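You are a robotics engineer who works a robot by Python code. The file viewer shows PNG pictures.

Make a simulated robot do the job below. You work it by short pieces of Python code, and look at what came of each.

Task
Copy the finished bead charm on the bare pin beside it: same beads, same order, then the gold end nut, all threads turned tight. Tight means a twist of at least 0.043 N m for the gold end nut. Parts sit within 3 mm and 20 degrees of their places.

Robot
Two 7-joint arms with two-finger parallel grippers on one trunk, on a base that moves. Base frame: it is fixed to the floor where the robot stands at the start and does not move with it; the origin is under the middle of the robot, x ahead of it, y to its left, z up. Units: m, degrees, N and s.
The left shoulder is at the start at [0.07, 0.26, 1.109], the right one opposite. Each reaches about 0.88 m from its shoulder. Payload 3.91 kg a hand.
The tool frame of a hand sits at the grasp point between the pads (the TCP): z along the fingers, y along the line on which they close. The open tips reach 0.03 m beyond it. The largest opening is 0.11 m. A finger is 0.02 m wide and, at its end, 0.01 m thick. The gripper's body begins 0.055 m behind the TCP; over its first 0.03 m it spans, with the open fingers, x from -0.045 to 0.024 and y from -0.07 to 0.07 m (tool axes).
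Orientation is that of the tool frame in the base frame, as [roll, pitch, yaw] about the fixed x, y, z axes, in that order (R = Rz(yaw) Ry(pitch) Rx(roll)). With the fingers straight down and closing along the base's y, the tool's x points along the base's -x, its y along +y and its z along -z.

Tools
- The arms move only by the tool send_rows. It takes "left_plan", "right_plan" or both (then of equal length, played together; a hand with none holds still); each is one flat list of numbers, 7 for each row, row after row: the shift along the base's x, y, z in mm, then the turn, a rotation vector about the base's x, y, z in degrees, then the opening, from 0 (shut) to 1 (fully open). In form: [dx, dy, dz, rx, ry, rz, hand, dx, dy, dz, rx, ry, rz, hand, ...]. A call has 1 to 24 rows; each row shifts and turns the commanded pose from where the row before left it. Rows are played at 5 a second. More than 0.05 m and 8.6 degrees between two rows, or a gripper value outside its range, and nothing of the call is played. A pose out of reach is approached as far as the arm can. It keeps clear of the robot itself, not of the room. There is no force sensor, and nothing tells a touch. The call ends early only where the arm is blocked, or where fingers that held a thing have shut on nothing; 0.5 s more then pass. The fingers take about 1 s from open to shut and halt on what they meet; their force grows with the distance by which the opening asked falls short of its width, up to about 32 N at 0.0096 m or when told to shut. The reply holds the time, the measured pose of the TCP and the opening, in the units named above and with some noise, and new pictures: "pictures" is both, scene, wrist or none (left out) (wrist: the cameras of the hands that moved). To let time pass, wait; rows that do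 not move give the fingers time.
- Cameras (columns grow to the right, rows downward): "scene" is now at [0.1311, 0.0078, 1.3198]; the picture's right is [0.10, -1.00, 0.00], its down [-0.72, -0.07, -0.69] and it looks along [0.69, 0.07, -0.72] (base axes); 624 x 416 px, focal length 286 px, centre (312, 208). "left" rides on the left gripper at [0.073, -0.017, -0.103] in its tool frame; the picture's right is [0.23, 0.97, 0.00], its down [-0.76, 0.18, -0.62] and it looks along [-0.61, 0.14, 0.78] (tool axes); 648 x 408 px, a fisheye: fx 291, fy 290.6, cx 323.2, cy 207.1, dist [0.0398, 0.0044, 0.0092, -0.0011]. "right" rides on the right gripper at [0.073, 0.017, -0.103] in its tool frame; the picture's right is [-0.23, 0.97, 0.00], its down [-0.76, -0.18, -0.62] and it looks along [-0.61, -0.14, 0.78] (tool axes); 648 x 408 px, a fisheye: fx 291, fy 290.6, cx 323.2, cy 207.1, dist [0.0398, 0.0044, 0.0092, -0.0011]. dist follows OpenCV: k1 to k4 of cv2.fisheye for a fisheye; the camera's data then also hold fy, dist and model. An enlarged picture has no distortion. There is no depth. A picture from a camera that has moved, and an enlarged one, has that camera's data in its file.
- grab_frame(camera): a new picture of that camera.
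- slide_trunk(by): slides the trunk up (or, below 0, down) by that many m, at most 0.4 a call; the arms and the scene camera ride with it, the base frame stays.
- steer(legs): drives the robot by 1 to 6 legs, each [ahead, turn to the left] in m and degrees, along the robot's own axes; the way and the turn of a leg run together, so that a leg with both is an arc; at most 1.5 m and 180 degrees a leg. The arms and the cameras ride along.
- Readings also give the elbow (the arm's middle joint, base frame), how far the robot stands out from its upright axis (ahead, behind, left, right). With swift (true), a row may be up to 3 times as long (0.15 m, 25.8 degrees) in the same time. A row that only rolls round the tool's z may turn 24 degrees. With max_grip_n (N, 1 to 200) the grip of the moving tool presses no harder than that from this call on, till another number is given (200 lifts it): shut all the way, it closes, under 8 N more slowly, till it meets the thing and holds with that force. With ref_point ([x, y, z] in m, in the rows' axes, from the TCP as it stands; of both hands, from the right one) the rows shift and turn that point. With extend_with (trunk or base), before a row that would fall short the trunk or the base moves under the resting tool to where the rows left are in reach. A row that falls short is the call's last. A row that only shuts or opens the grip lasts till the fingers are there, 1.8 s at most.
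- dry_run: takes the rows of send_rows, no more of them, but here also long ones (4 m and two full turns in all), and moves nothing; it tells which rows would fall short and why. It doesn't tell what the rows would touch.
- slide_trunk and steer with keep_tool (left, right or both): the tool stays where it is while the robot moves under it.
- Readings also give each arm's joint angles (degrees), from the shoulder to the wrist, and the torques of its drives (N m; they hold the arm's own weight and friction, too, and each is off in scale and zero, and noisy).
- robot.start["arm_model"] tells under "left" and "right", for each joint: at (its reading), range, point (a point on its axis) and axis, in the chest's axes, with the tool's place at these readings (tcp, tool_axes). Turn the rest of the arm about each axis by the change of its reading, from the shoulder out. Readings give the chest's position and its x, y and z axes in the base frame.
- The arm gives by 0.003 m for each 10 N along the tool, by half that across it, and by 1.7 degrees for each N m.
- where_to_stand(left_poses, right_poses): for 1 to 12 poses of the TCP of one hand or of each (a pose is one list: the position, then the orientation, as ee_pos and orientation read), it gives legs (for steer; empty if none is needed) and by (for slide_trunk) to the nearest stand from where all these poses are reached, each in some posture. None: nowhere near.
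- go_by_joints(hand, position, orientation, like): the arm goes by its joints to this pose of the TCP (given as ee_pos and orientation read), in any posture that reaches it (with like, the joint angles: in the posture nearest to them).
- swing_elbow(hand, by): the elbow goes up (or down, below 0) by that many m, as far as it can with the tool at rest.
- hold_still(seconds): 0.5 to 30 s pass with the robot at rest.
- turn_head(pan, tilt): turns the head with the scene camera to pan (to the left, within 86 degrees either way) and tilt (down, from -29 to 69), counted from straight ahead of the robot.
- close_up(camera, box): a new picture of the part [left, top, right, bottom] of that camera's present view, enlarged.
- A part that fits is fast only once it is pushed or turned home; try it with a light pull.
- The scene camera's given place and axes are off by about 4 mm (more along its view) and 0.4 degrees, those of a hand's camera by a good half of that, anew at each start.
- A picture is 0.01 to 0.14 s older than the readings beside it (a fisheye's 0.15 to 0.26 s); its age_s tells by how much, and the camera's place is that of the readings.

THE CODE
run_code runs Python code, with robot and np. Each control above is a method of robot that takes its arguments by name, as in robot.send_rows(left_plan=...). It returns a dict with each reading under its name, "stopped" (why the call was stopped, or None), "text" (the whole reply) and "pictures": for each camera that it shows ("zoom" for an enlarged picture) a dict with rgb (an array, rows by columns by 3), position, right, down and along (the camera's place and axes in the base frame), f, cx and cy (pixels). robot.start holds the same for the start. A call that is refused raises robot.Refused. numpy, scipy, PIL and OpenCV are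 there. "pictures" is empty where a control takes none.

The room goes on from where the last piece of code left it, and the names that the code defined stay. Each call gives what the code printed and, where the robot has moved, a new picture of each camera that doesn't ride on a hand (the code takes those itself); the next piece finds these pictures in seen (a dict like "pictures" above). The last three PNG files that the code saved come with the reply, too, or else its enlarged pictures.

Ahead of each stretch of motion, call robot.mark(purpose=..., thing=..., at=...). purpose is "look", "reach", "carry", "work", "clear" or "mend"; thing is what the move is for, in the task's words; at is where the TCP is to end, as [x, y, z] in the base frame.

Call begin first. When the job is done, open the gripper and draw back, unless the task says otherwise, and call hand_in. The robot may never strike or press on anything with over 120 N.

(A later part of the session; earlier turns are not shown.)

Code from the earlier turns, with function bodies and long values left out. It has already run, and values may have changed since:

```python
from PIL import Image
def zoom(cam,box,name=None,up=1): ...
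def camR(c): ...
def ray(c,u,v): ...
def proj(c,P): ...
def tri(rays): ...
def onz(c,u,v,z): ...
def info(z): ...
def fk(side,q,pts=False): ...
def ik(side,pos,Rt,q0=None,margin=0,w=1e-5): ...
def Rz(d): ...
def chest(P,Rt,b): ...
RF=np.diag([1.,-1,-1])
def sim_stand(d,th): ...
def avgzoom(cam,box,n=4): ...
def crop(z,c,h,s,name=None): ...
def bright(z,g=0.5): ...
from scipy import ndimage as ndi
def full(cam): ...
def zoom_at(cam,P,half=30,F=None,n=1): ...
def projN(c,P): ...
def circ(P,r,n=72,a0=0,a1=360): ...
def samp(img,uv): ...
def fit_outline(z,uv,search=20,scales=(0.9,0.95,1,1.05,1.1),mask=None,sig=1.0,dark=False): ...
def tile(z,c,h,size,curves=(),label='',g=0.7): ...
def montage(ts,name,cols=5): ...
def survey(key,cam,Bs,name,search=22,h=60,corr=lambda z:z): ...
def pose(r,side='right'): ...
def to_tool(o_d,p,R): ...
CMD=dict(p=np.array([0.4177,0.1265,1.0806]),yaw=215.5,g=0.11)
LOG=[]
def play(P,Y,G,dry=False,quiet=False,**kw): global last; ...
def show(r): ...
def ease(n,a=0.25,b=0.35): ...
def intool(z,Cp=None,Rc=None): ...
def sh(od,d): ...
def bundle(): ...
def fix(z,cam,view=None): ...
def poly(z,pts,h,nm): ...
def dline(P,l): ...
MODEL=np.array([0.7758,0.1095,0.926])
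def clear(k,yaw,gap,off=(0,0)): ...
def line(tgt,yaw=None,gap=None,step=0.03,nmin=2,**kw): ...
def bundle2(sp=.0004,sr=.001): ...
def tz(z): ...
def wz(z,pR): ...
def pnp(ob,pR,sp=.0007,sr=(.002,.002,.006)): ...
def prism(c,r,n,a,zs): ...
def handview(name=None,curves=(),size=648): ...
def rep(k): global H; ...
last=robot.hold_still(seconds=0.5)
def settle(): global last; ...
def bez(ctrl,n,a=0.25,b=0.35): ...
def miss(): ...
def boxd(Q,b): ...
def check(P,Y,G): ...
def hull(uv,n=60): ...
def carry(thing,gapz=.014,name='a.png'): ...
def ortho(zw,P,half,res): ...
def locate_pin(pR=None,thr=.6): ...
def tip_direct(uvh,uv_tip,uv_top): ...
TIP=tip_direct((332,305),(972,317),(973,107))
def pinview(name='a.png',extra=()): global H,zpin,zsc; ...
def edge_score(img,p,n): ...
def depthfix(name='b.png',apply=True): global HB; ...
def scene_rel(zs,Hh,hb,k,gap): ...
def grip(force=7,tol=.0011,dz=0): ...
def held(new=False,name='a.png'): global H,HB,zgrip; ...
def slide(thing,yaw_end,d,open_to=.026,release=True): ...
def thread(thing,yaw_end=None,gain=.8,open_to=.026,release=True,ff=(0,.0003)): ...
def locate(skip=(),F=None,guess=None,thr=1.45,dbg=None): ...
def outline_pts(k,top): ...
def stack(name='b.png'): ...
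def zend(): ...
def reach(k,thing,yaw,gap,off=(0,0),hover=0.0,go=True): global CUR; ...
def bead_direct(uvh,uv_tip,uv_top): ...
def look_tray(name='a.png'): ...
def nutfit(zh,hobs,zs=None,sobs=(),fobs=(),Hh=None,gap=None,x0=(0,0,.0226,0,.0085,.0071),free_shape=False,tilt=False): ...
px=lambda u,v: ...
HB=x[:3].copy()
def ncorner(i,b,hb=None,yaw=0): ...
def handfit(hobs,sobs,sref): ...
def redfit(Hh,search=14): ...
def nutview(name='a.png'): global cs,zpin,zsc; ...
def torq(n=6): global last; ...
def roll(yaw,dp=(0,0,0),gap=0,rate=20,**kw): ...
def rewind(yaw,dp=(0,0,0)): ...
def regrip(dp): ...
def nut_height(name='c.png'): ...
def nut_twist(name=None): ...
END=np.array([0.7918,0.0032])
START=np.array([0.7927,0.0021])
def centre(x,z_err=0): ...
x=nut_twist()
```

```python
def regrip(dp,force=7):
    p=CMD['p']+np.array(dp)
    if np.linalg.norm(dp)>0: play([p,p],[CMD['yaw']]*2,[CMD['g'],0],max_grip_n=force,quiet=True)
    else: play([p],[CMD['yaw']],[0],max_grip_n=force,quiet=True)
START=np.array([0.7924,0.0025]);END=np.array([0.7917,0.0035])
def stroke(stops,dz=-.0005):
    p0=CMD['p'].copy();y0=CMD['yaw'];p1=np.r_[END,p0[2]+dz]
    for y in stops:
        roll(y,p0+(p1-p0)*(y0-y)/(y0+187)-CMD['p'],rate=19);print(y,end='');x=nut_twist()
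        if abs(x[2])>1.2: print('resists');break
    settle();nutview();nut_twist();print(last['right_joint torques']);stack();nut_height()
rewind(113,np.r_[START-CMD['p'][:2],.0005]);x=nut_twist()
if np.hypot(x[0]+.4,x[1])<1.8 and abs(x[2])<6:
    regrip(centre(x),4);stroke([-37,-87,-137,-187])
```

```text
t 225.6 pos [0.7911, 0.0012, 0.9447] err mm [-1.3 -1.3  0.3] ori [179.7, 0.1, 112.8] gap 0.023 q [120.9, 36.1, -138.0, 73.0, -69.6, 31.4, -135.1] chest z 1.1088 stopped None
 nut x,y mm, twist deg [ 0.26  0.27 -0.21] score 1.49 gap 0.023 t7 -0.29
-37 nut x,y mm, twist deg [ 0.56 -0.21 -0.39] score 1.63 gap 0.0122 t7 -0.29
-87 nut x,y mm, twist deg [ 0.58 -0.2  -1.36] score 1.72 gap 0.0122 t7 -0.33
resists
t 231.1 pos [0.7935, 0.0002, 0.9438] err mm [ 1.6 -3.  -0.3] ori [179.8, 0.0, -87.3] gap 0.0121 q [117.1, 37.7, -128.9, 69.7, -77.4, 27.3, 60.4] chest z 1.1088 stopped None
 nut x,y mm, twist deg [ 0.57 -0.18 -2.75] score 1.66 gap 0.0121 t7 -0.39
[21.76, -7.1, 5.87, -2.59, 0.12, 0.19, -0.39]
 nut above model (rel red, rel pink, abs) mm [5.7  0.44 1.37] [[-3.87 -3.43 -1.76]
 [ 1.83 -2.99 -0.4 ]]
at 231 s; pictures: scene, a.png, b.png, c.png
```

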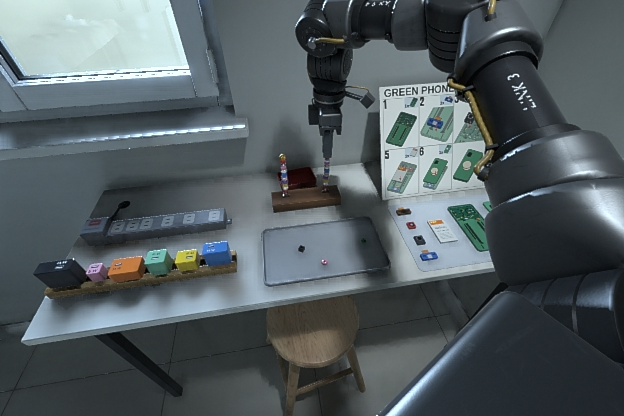

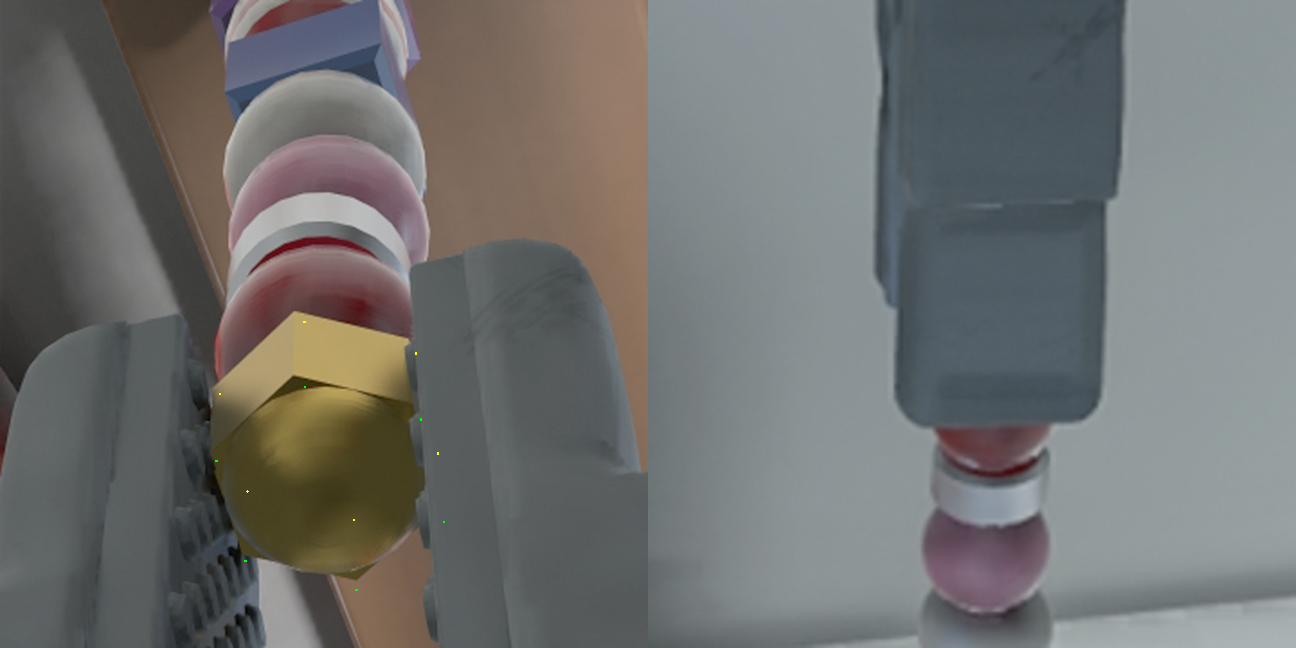

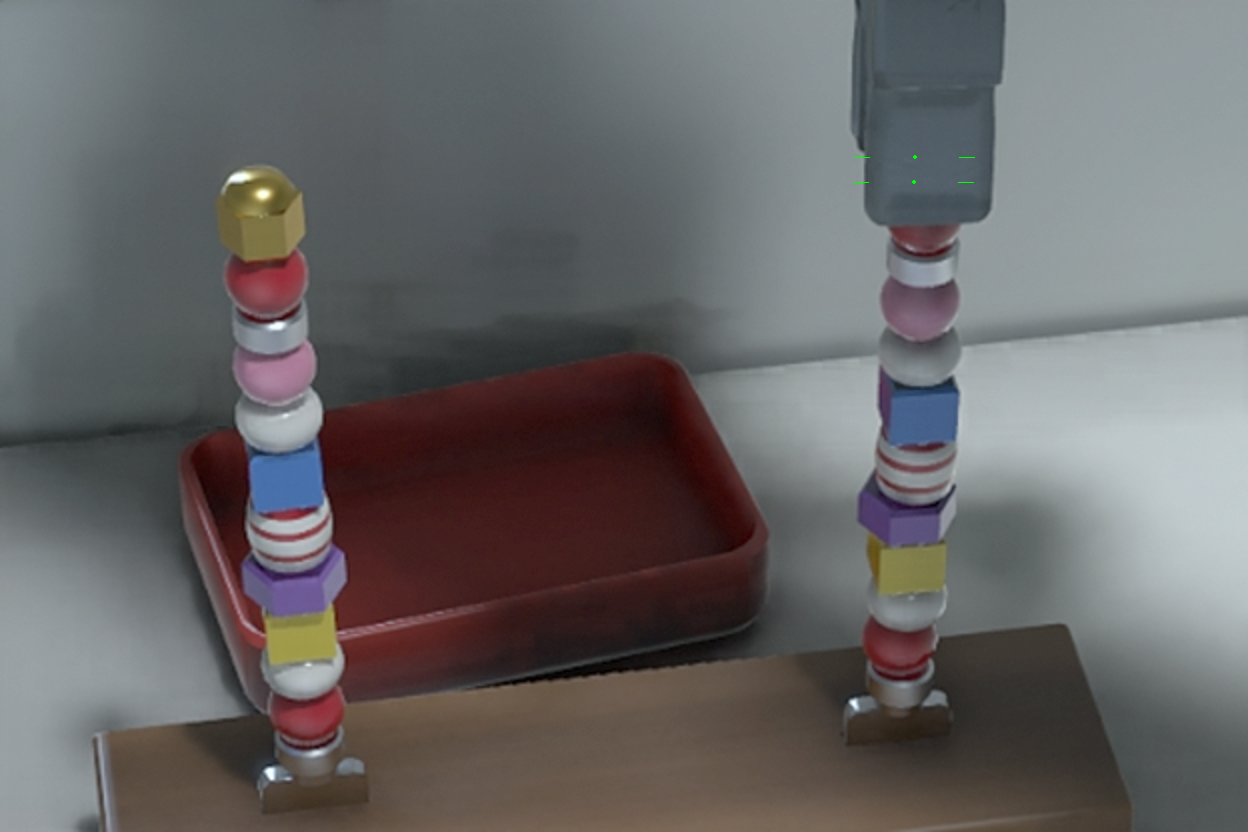

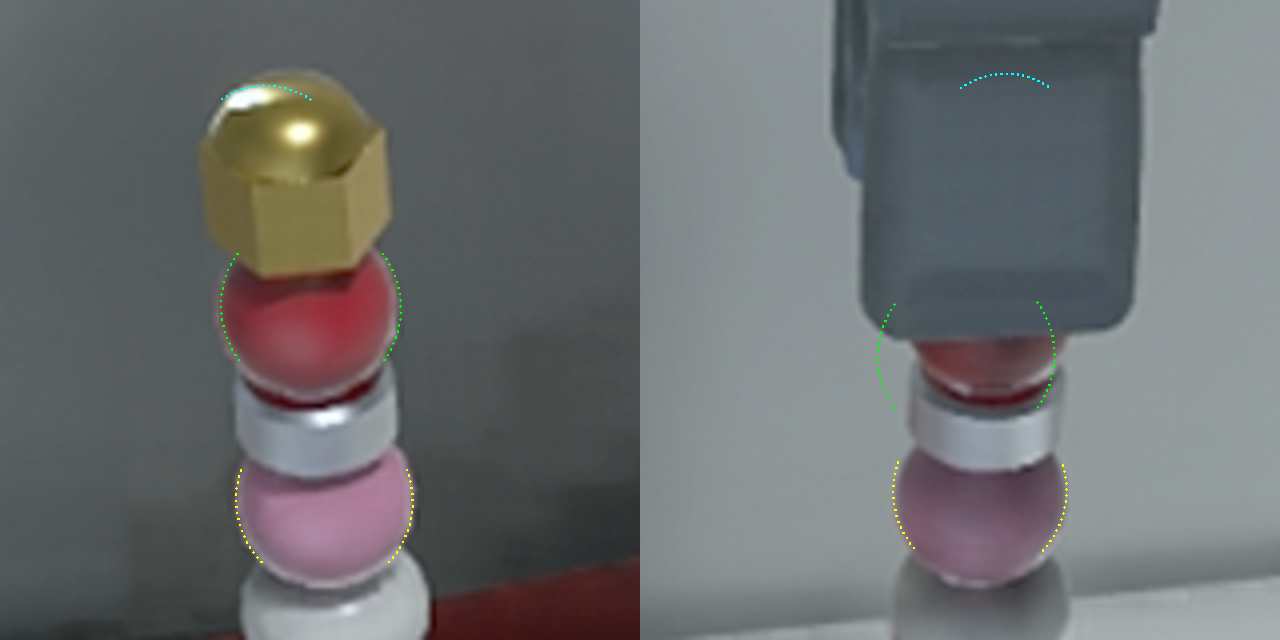

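```python
base7=np.mean([r['right_joint torques'][6] for c,r in LOG[:78]]);print(base7,np.mean([r['right_joint torques'][6] for c,r in LOG[78:]]))
T=torq(8);print('twist torque',T[:,6].mean()-base7);nut_twist('c.png')
def yaws(name='a.png'):
    ts=[]
    for ax in (MODEL,TIP):
        z=zoom_at('scene',np.r_[ax[:2],.83],26,n=5);ts.append(tile(z,proj(fix(z,'scene'),np.r_[ax[:2],.828]),125,750))
    montage(ts,name)
yaws()
```

```text
-0.3126923076923077 -0.306
 torques [21.644 -6.754  5.954 -2.615  0.131  0.096 -0.302] sd7 0.036 gap 0.0121
twist torque 0.010192307692307723
 nut x,y mm, twist deg [ 0.57 -0.18 -2.71] score 1.66 gap 0.0121 t7 -0.34
at 235 s; pictures: scene, c.png, a.png
```

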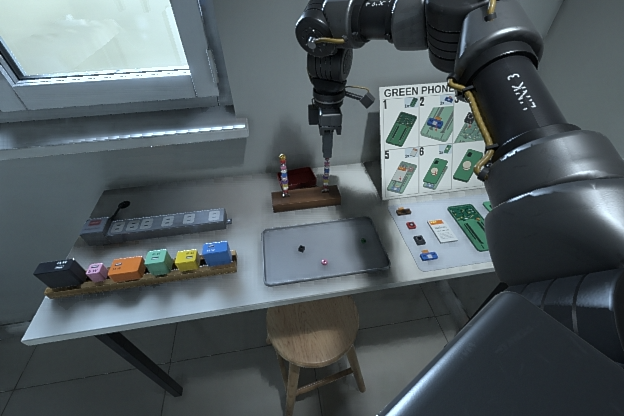

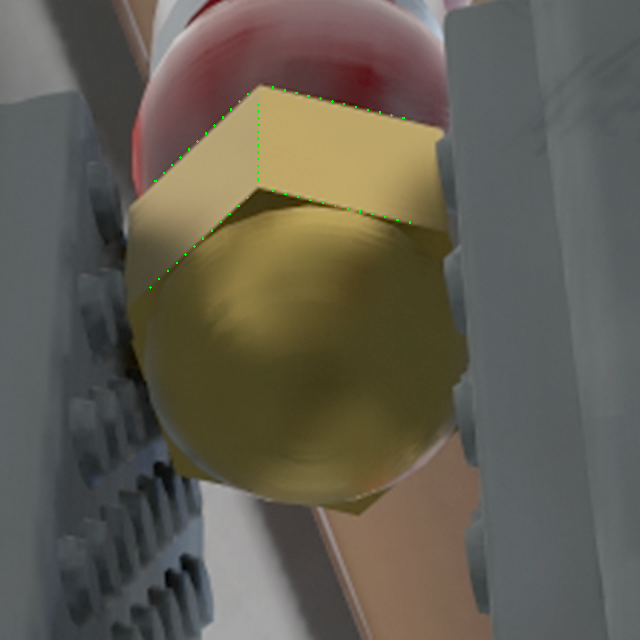

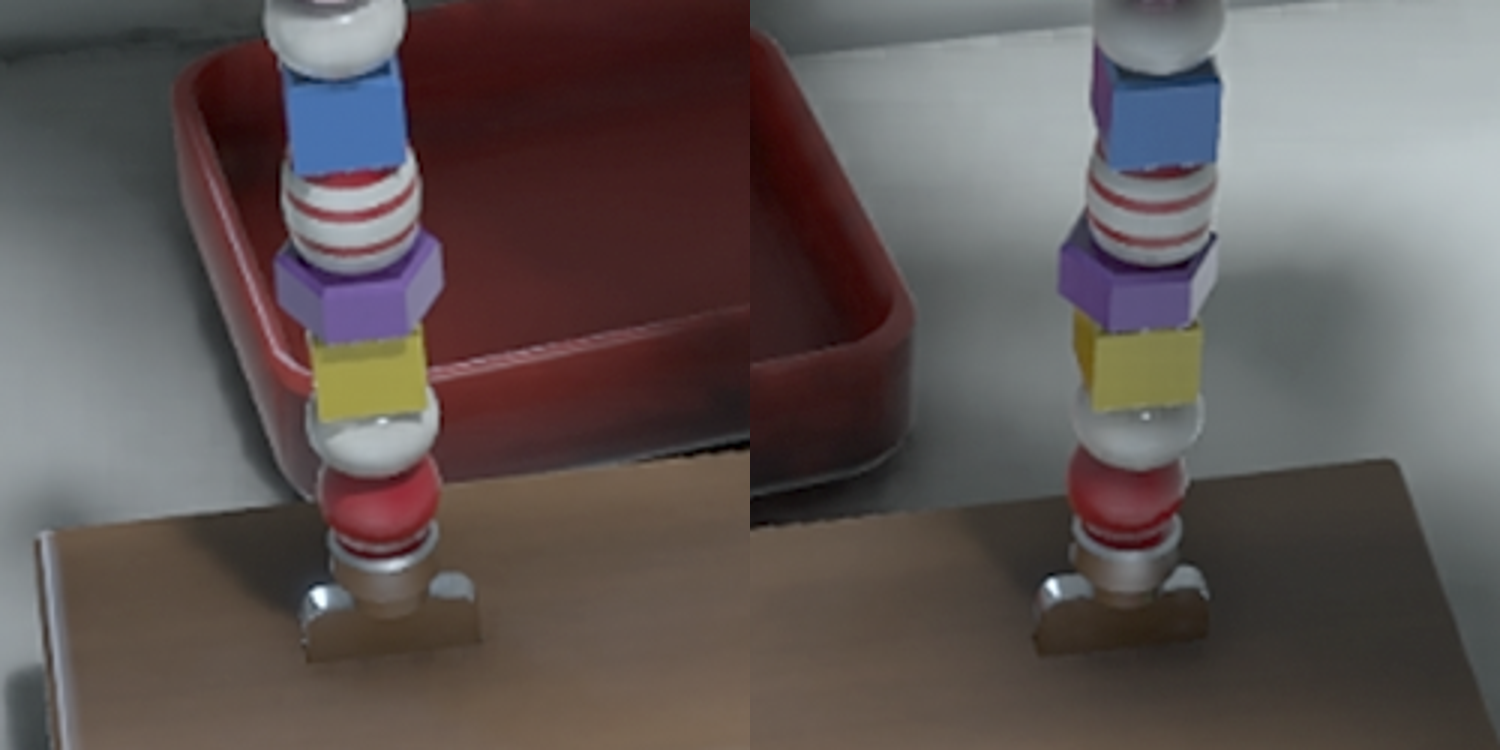

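```python
robot.mark(purpose='work',thing='gold end nut',at=[0.7912,0.005,0.944])
roll(-102,(-.0007,.0017,-.0001),rate=8,max_grip_n=10);settle();nut_twist('c.png')
T=torq(6);print('twist torque',T[:,6].mean()-base7);nut_twist();stack()
```

```text
t 236.7 pos [0.7905, 0.0044, 0.9442] err mm [-0.7 -0.5  0.2] ori [-179.9, -0.1, -101.9] gap 0.0119 q [117.7, 37.3, -130.2, 70.5, -76.2, 27.8, 76.2] chest z 1.1085 stopped None
 nut x,y mm, twist deg [ 0.54 -0.2  -2.91] score 1.72 gap 0.0119 t7 -0.23
 torques [20.857 -6.39   5.497 -2.507  0.078  0.157 -0.25 ] sd7 0.047 gap 0.0119
twist torque 0.06269230769230771
 nut x,y mm, twist deg [ 0.54 -0.2  -2.83] score 1.75 gap 0.0119 t7 -0.27
at 240 s; pictures: scene, c.png, b.png
```

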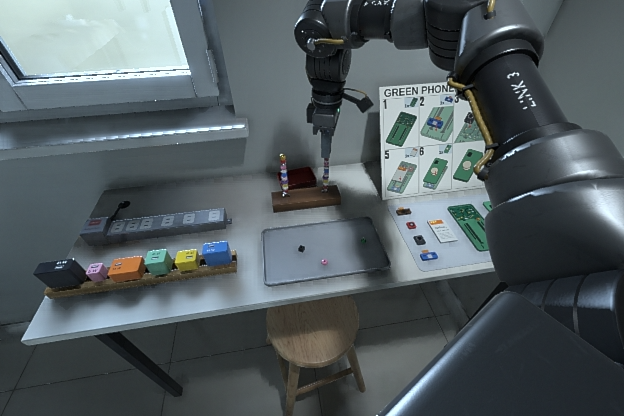

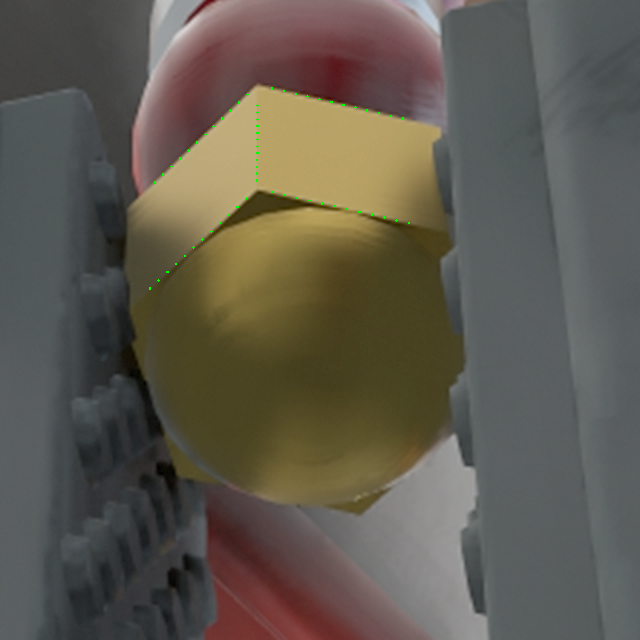

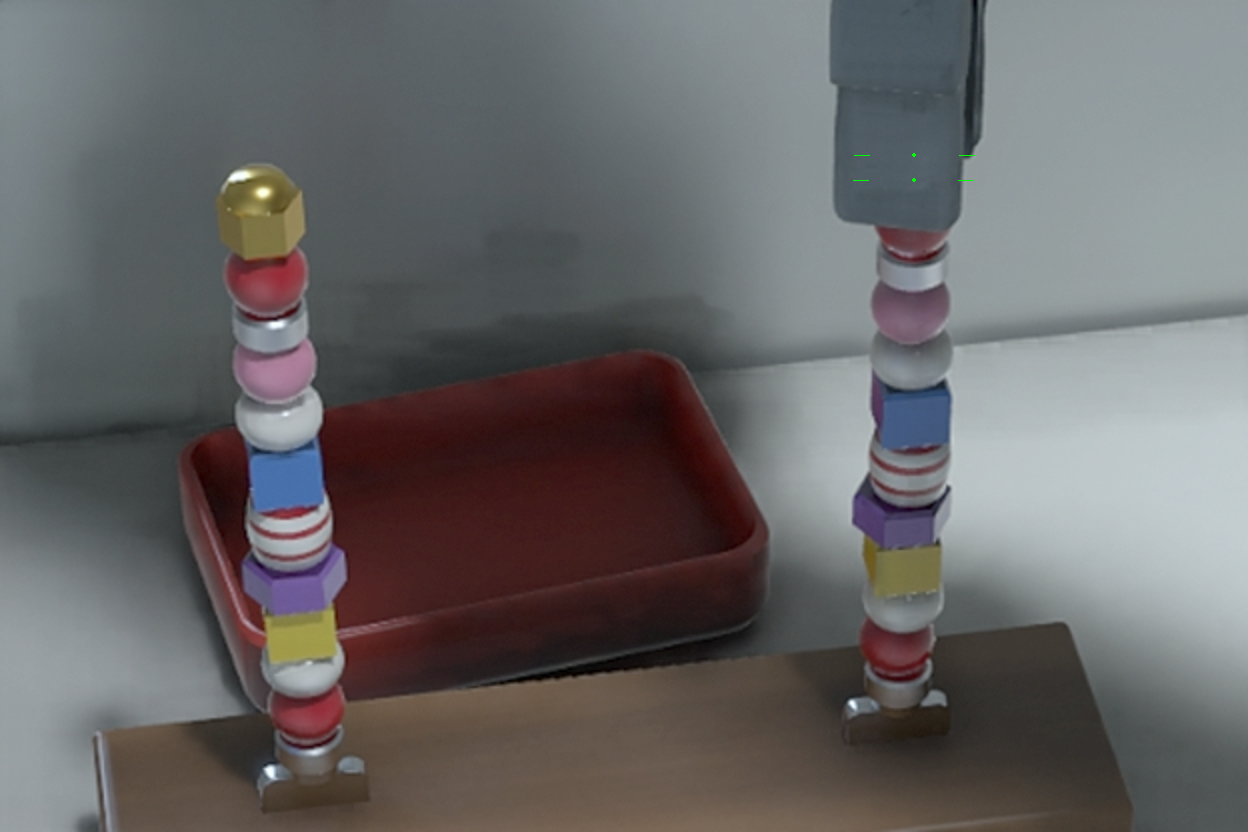

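```python
T2=torq(16);a=np.r_[T[:,6],T2[:,6],-.23];print('twist torque',a.mean()-(-.311),'+-',.043/np.sqrt(len(a)));nut_twist('c.png')
```

```text
torques [21.031 -6.539  5.709 -2.401  0.053  0.172 -0.274] sd7 0.042 gap 0.0119
twist torque 0.04534782608695642 +- 0.008966119804454215
 nut x,y mm, twist deg [ 0.54 -0.2  -2.88] score 1.74 gap 0.0119 t7 -0.29
at 248 s; pictures: scene, c.png
```

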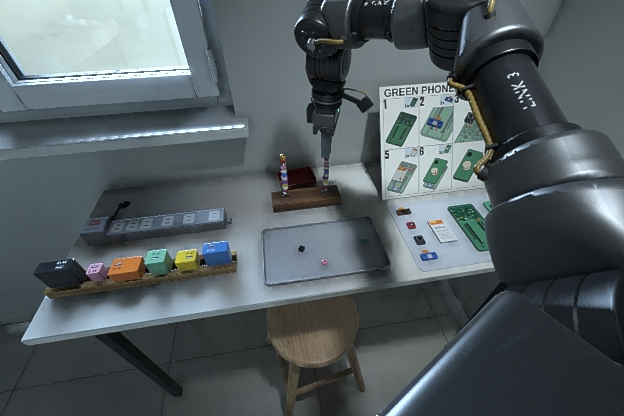

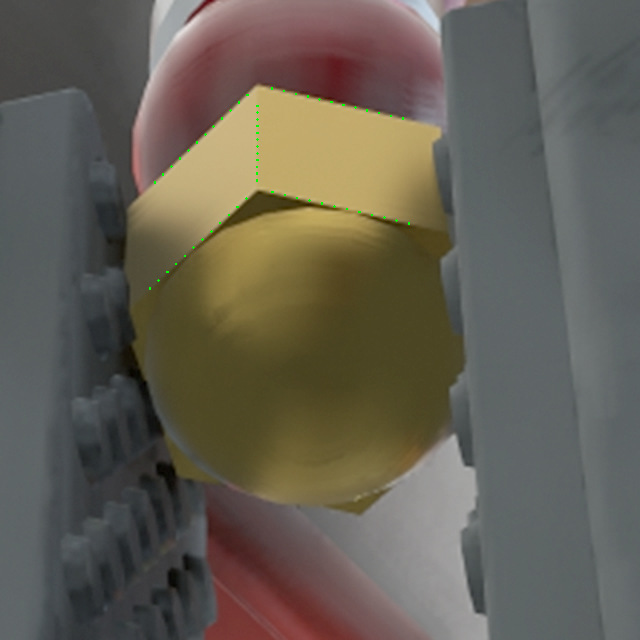

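```python
roll(-117,(0,0,0),rate=8);settle();nut_twist()
T3=torq(14);print('twist torque',T3[:,6].mean()+.311,'+-',.043/np.sqrt(14));nut_twist('c.png');stack()
```

```text
t 249.4 pos [0.7906, 0.0042, 0.9441] err mm [-0.6 -0.7  0.1] ori [-179.9, -0.3, -117.1] gap 0.0127 q [116.4, 37.8, -127.0, 69.5, -78.8, 26.1, 90.1] chest z 1.1085 stopped None
 nut x,y mm, twist deg [  0.36  -0.19 -15.65] score 1.78 gap 0.0127 t7 -0.27
 torques [21.622 -6.518  6.028 -2.324  0.074  0.179 -0.288] sd7 0.035 gap 0.01273
twist torque 0.02314285714285713 +- 0.011492233402234249
 nut x,y mm, twist deg [  0.35  -0.19 -15.69] score 1.79 gap 0.0128 t7 -0.28
at 257 s; pictures: scene, c.png, b.png
```

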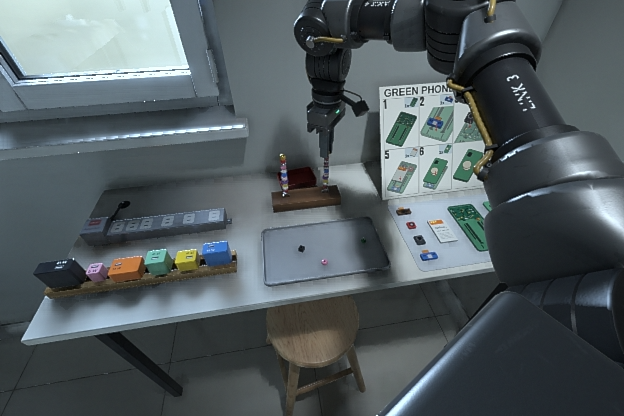

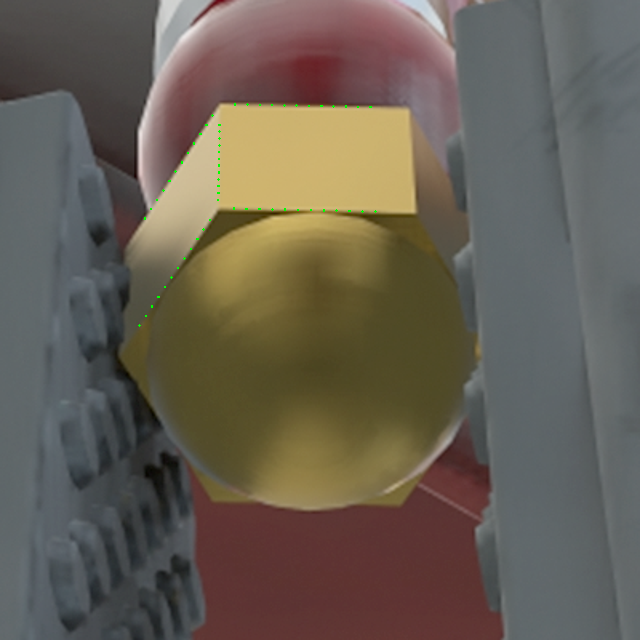

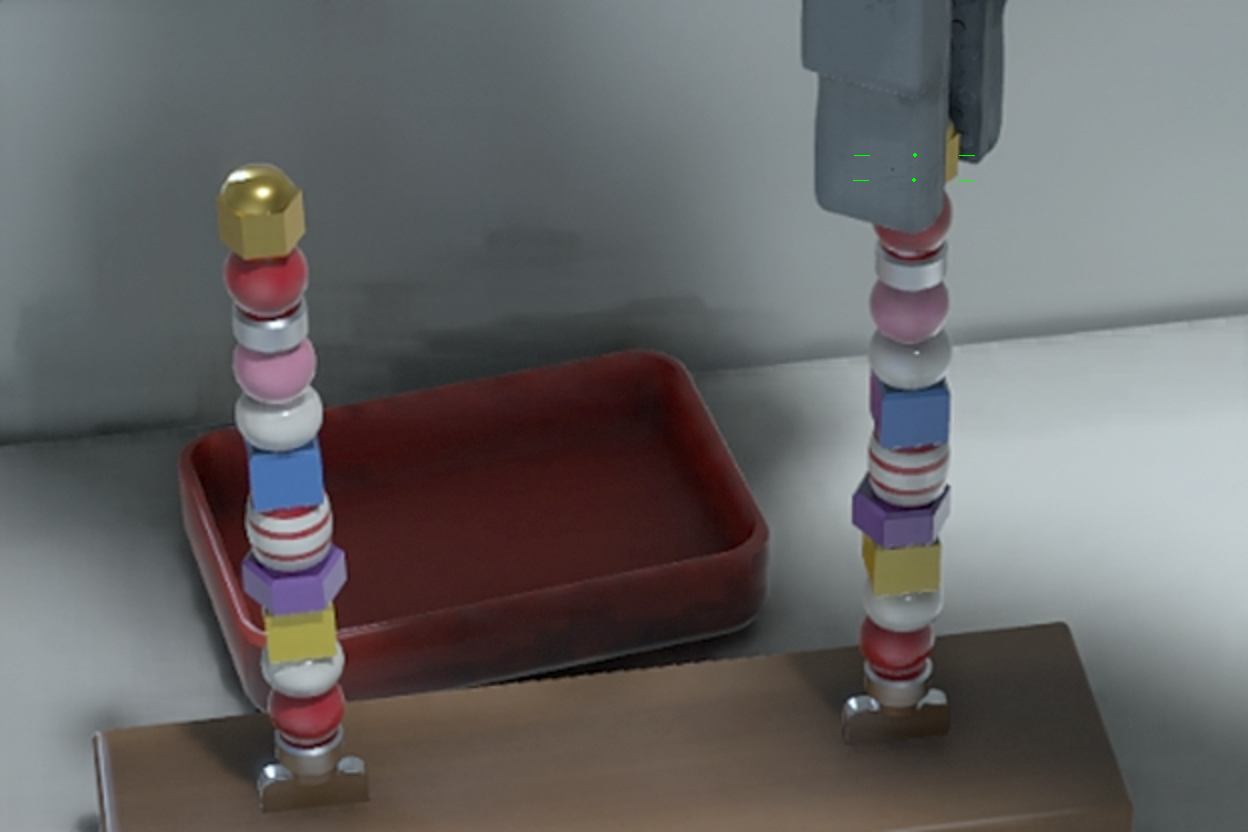

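```python
play([CMD['p']],[CMD['yaw']],[0],max_grip_n=24,quiet=True);settle();nut_twist()
T4=torq(14);print('twist torque',T4[:,6].mean()+.311,'+-',.043/np.sqrt(14));nut_twist('c.png');stack()
```

```text
t 257.6 pos [0.7899, 0.0044, 0.9443] err mm [-1.3 -0.5  0.3] ori [-179.8, -0.1, -117.0] gap 0.0123 q [116.5, 37.9, -126.9, 69.8, -78.7, 25.9, 90.3] chest z 1.1085 stopped None
 nut x,y mm, twist deg [  0.35  -0.19 -15.74] score 1.77 gap 0.0123 t7 -0.31
 torques [21.068 -6.567  5.918 -2.256  0.034  0.249 -0.26 ] sd7 0.046 gap 0.0123
twist torque 0.05099999999999999 +- 0.011492233402234249
 nut x,y mm, twist deg [  0.35  -0.19 -15.71] score 1.75 gap 0.0123 t7 -0.23
at 265 s; pictures: scene, c.png, b.png
```

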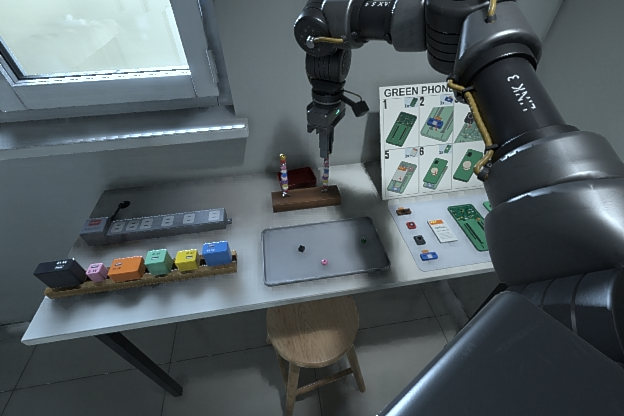

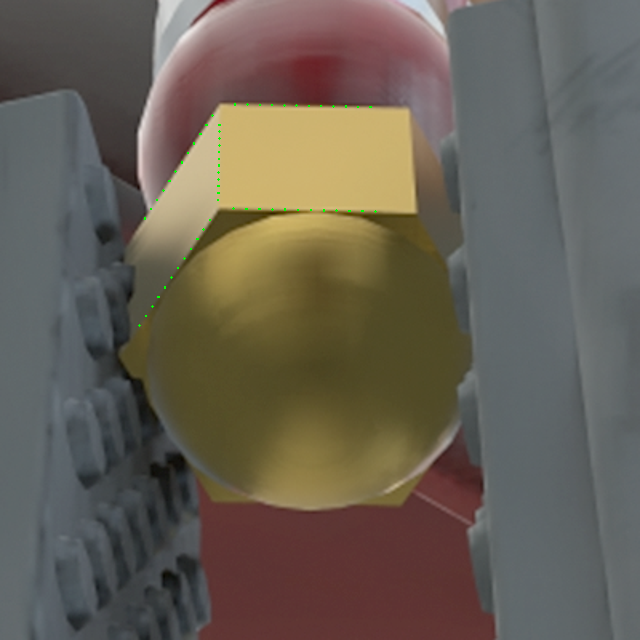

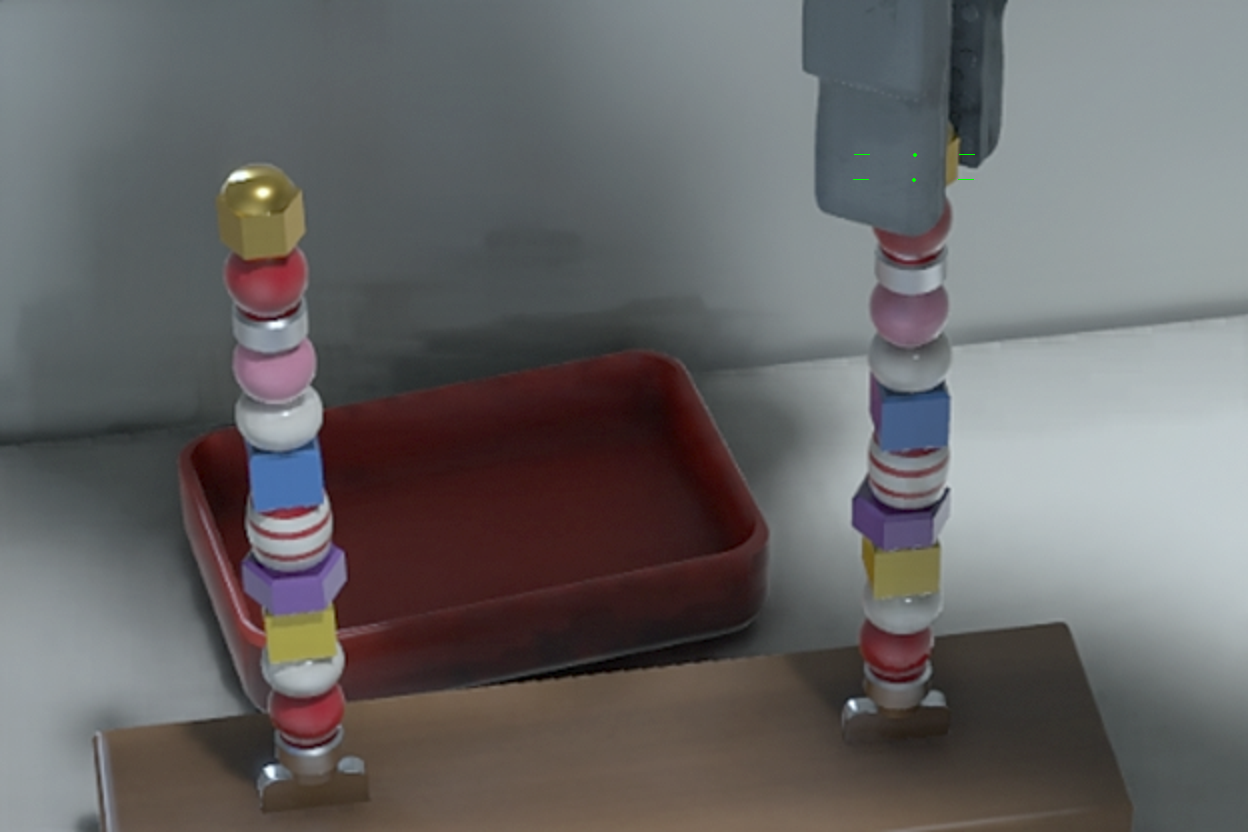

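```python
roll(-123,(0,0,0),rate=4);settle();nut_twist()
T5=torq(14);print('twist torque',T5[:,6].mean()+.311,'+-',.043/np.sqrt(14),T5[:,6]);nut_twist('c.png');stack()
```

```text
t 266.4 pos [0.7906, 0.0046, 0.9441] err mm [-0.6 -0.3  0.1] ori [-179.8, 0.0, -122.7] gap 0.0125 q [117.7, 37.2, -130.3, 70.6, -76.1, 27.7, 97.3] chest z 1.109 stopped None
 nut x,y mm, twist deg [  0.35  -0.2  -20.62] score 1.75 gap 0.0125 t7 -0.11
 torques [21.594 -6.699  5.952 -2.787 -0.024  0.229 -0.179] sd7 0.03 gap 0.0125
twist torque 0.13171428571428573 +- 0.011492233402234249 [-0.14 -0.22 -0.16 -0.17 -0.17 -0.14 -0.18 -0.18 -0.22 -0.22 -0.23 -0.17
 -0.17 -0.14]
 nut x,y mm, twist deg [  0.35  -0.2  -20.74] score 1.75 gap 0.0125 t7 -0.14
at 274 s; pictures: scene, c.png, b.png
```

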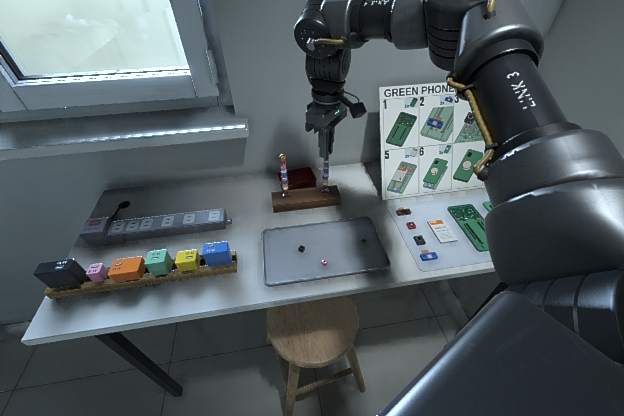

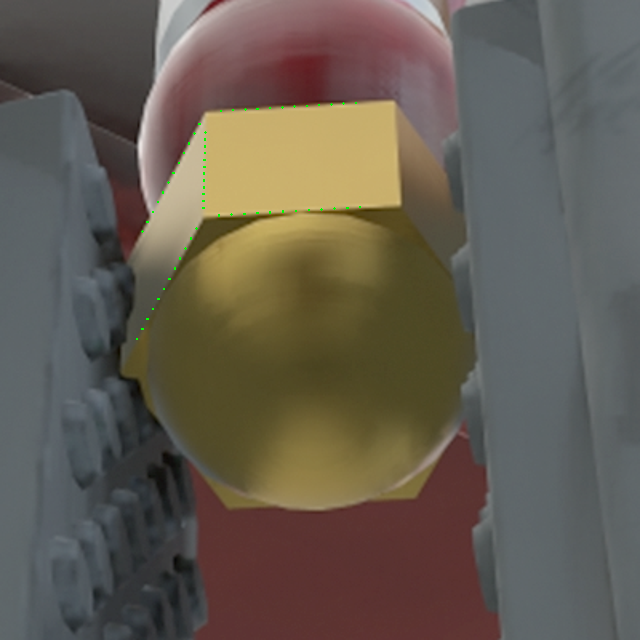

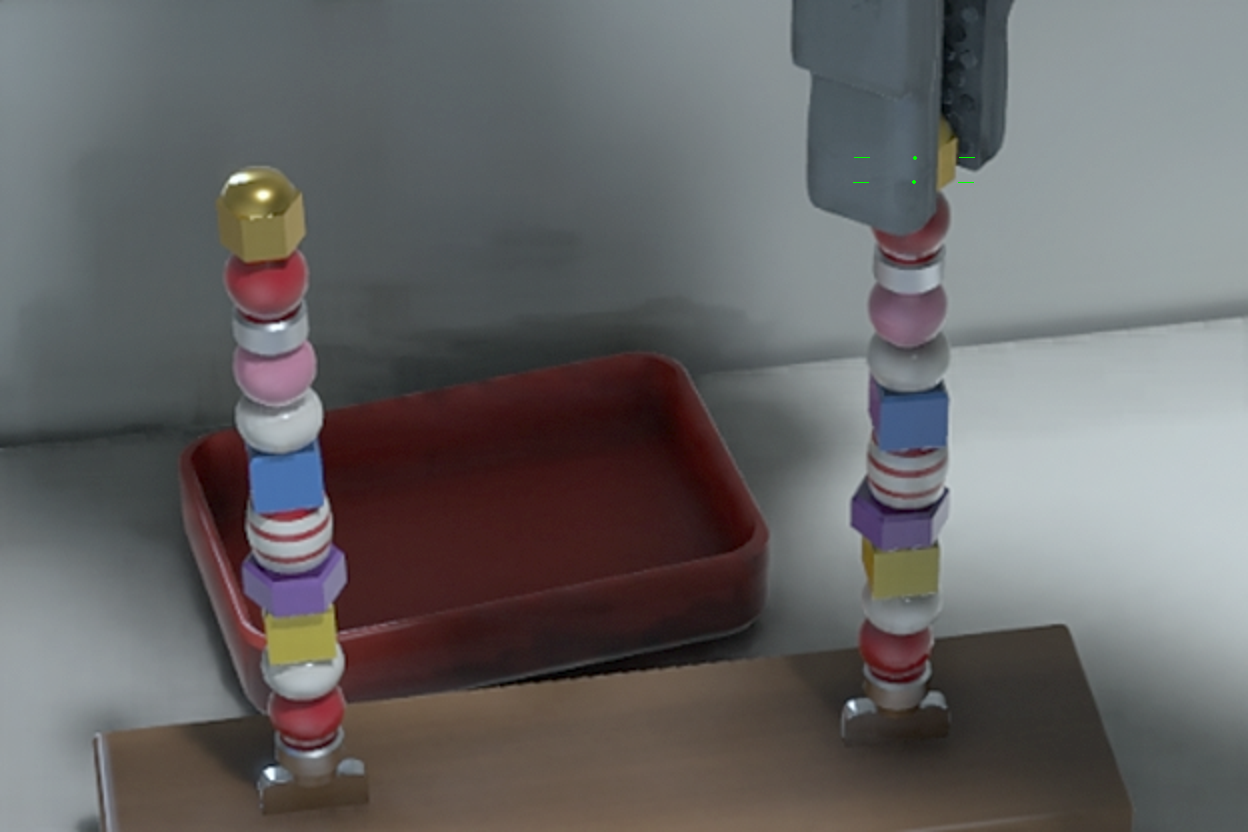

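```python
tgt=np.array([0.68,-0.08,1.0]);robot.mark(purpose='clear',thing='gold end nut',at=list(map(float,tgt)))
play([CMD['p']],[CMD['yaw']],[.05],max_grip_n=200,quiet=True)
p=CMD['p'].copy();P,s=bez([p,p+[0,0,.04],p+[-.01,-.005,.056],tgt],9);Y=[CMD['yaw']]*9;G=list(np.linspace(.06,.11,9))
if check(P,Y,G)>.005 and 'every row' in play(P,Y,G,dry=True): play(P,Y,G,quiet=True)
settle()
z=avgzoom('scene',[268,143,346,199],4);bright(z,.8).resize((1248,832),Image.BICUBIC).save('b.png');nut_height('c.png');yaws('a.png')
```

```text
clearances mm {'finger': 21, 'body': 81, 'cam': 147, 'stand': 124}
9 rows: every row is in reach
t 276.9 pos [0.6787, -0.0809, 0.9999] err mm [-1.3 -0.9 -0.1] ori [179.8, 0.0, -123.4] gap 0.11 q [140.1, 53.7, -134.3, 107.5, -80.8, 25.8, 113.4] chest z 1.1085 stopped None
 nut above model (rel red, rel pink, abs) mm [1.09 0.94 0.29] [[-2.88 -3.01 -0.79]
 [-1.79 -2.07 -0.5 ]]
at 277 s; pictures: scene, b.png, c.png, a.png
```

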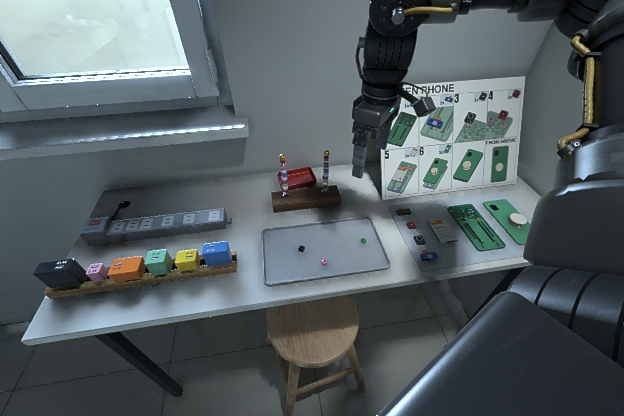

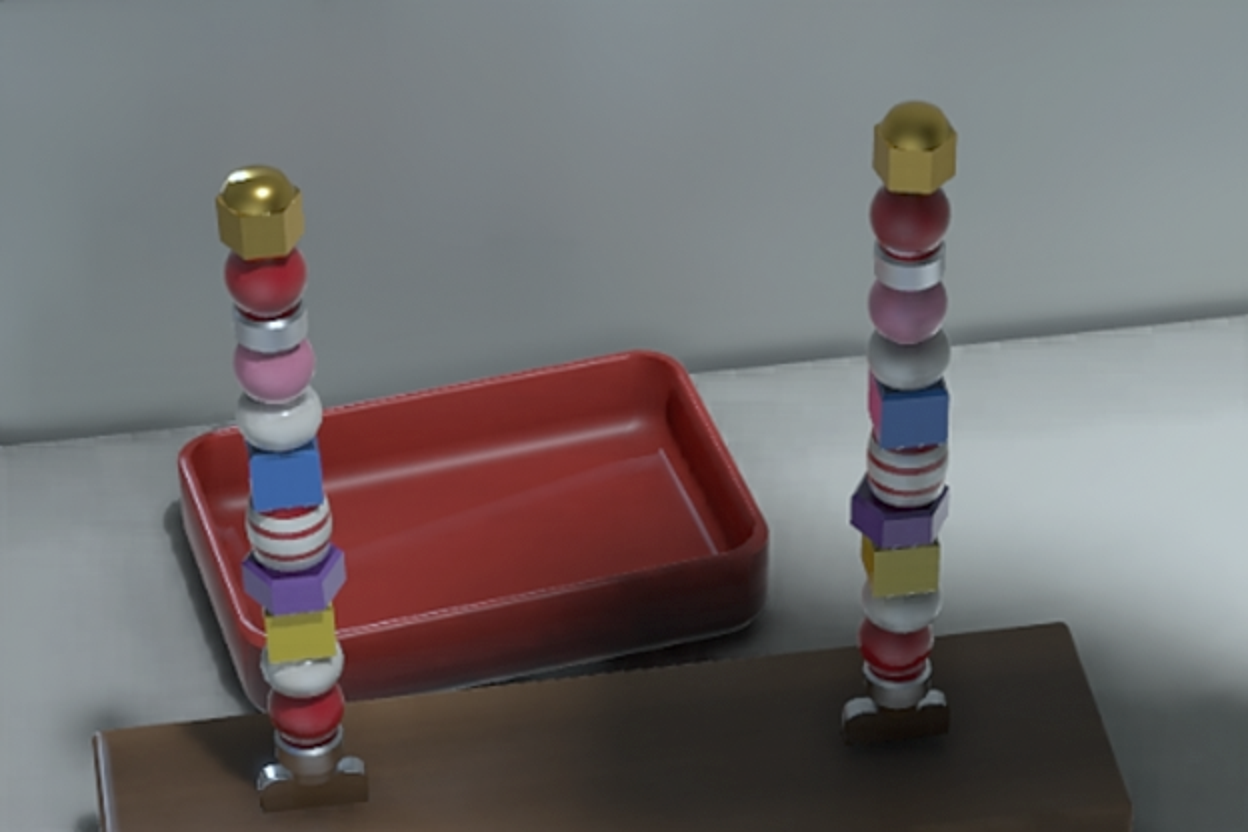

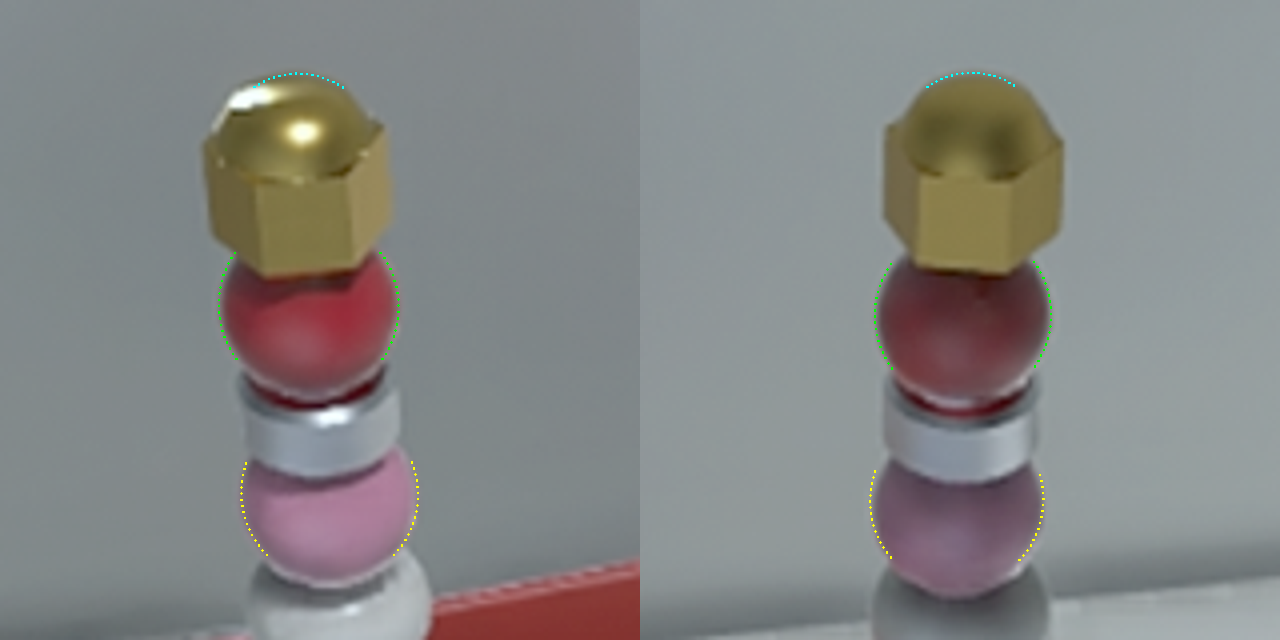

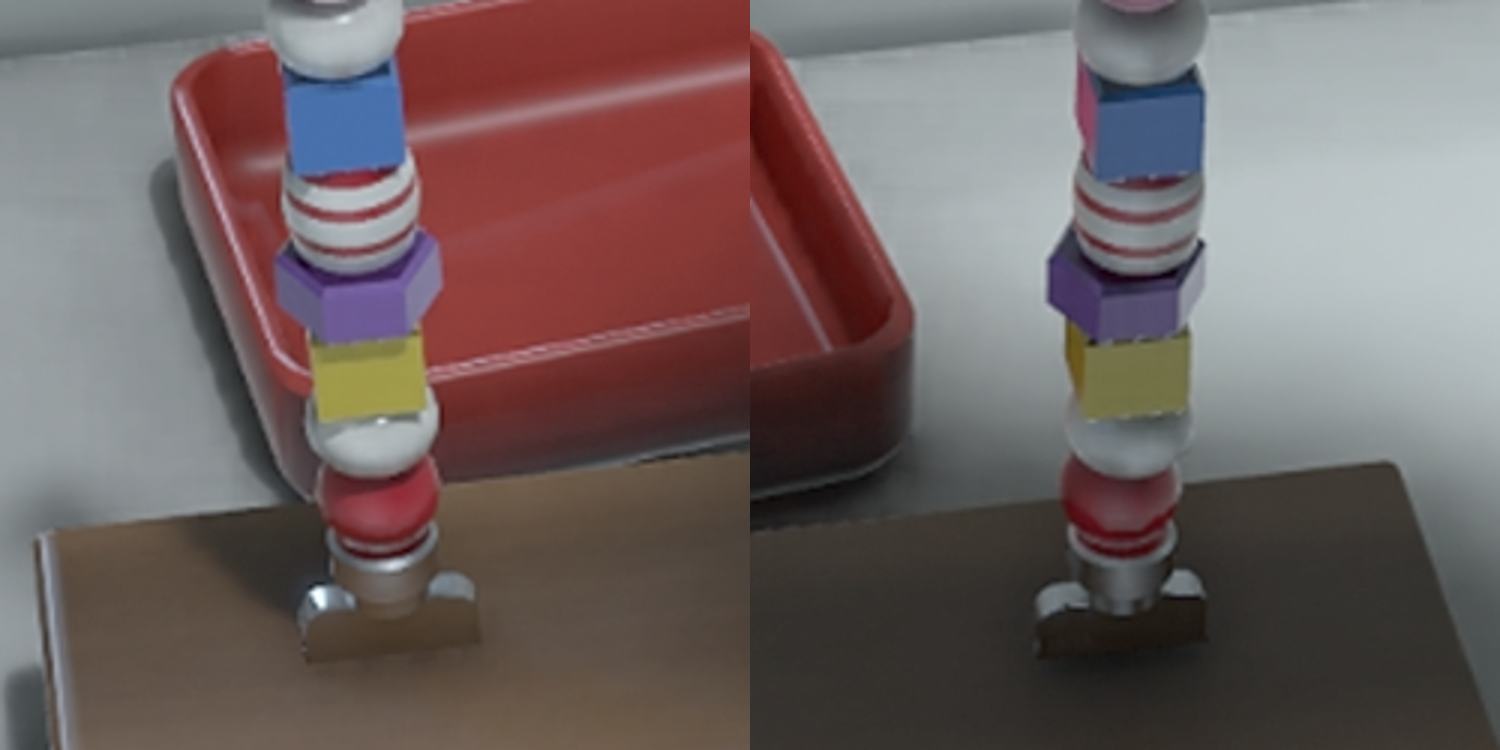

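```python
s=fix(z,'scene')
for nm,base,top in (('model',(314,805),(258,165)),('copy',(896,738),(913,100))):
    b=onz(s,base[0]/2,base[1]/2,.7885)+Rz(8.6)[:,0]*.002;o,dd=ray(s,top[0]/2,top[1]/2);t=np.linalg.norm((b-o)[:2])/np.linalg.norm(dd[:2]);print(nm,b,'height mm',round((o+dd*t-b)[2]*1000,2),'side lean mm',round((o+dd*t-b)[1]*1000,2))
zf=avgzoom('scene',[235,140,415,295],2);bright(zf,.8).resize((1248,832),Image.BICUBIC).save('a.png')
```

```text
model [0.7759 0.1107 0.7885] height mm 138.85 side lean mm -0.93
copy [0.7921 0.0015 0.7885] height mm 138.95 side lean mm 0.11
at 277 s; pictures: a.png
```

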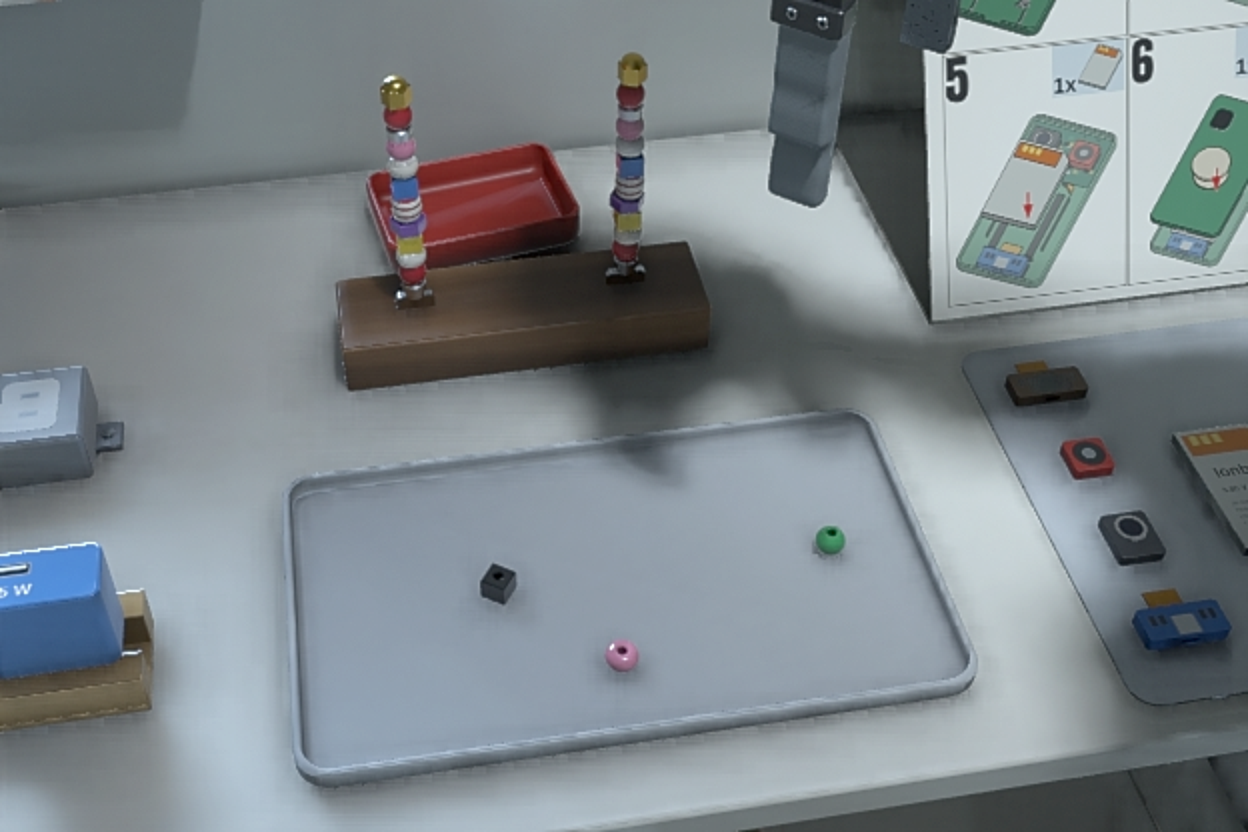

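Request:
hand_in()

```text
Handed in.
```

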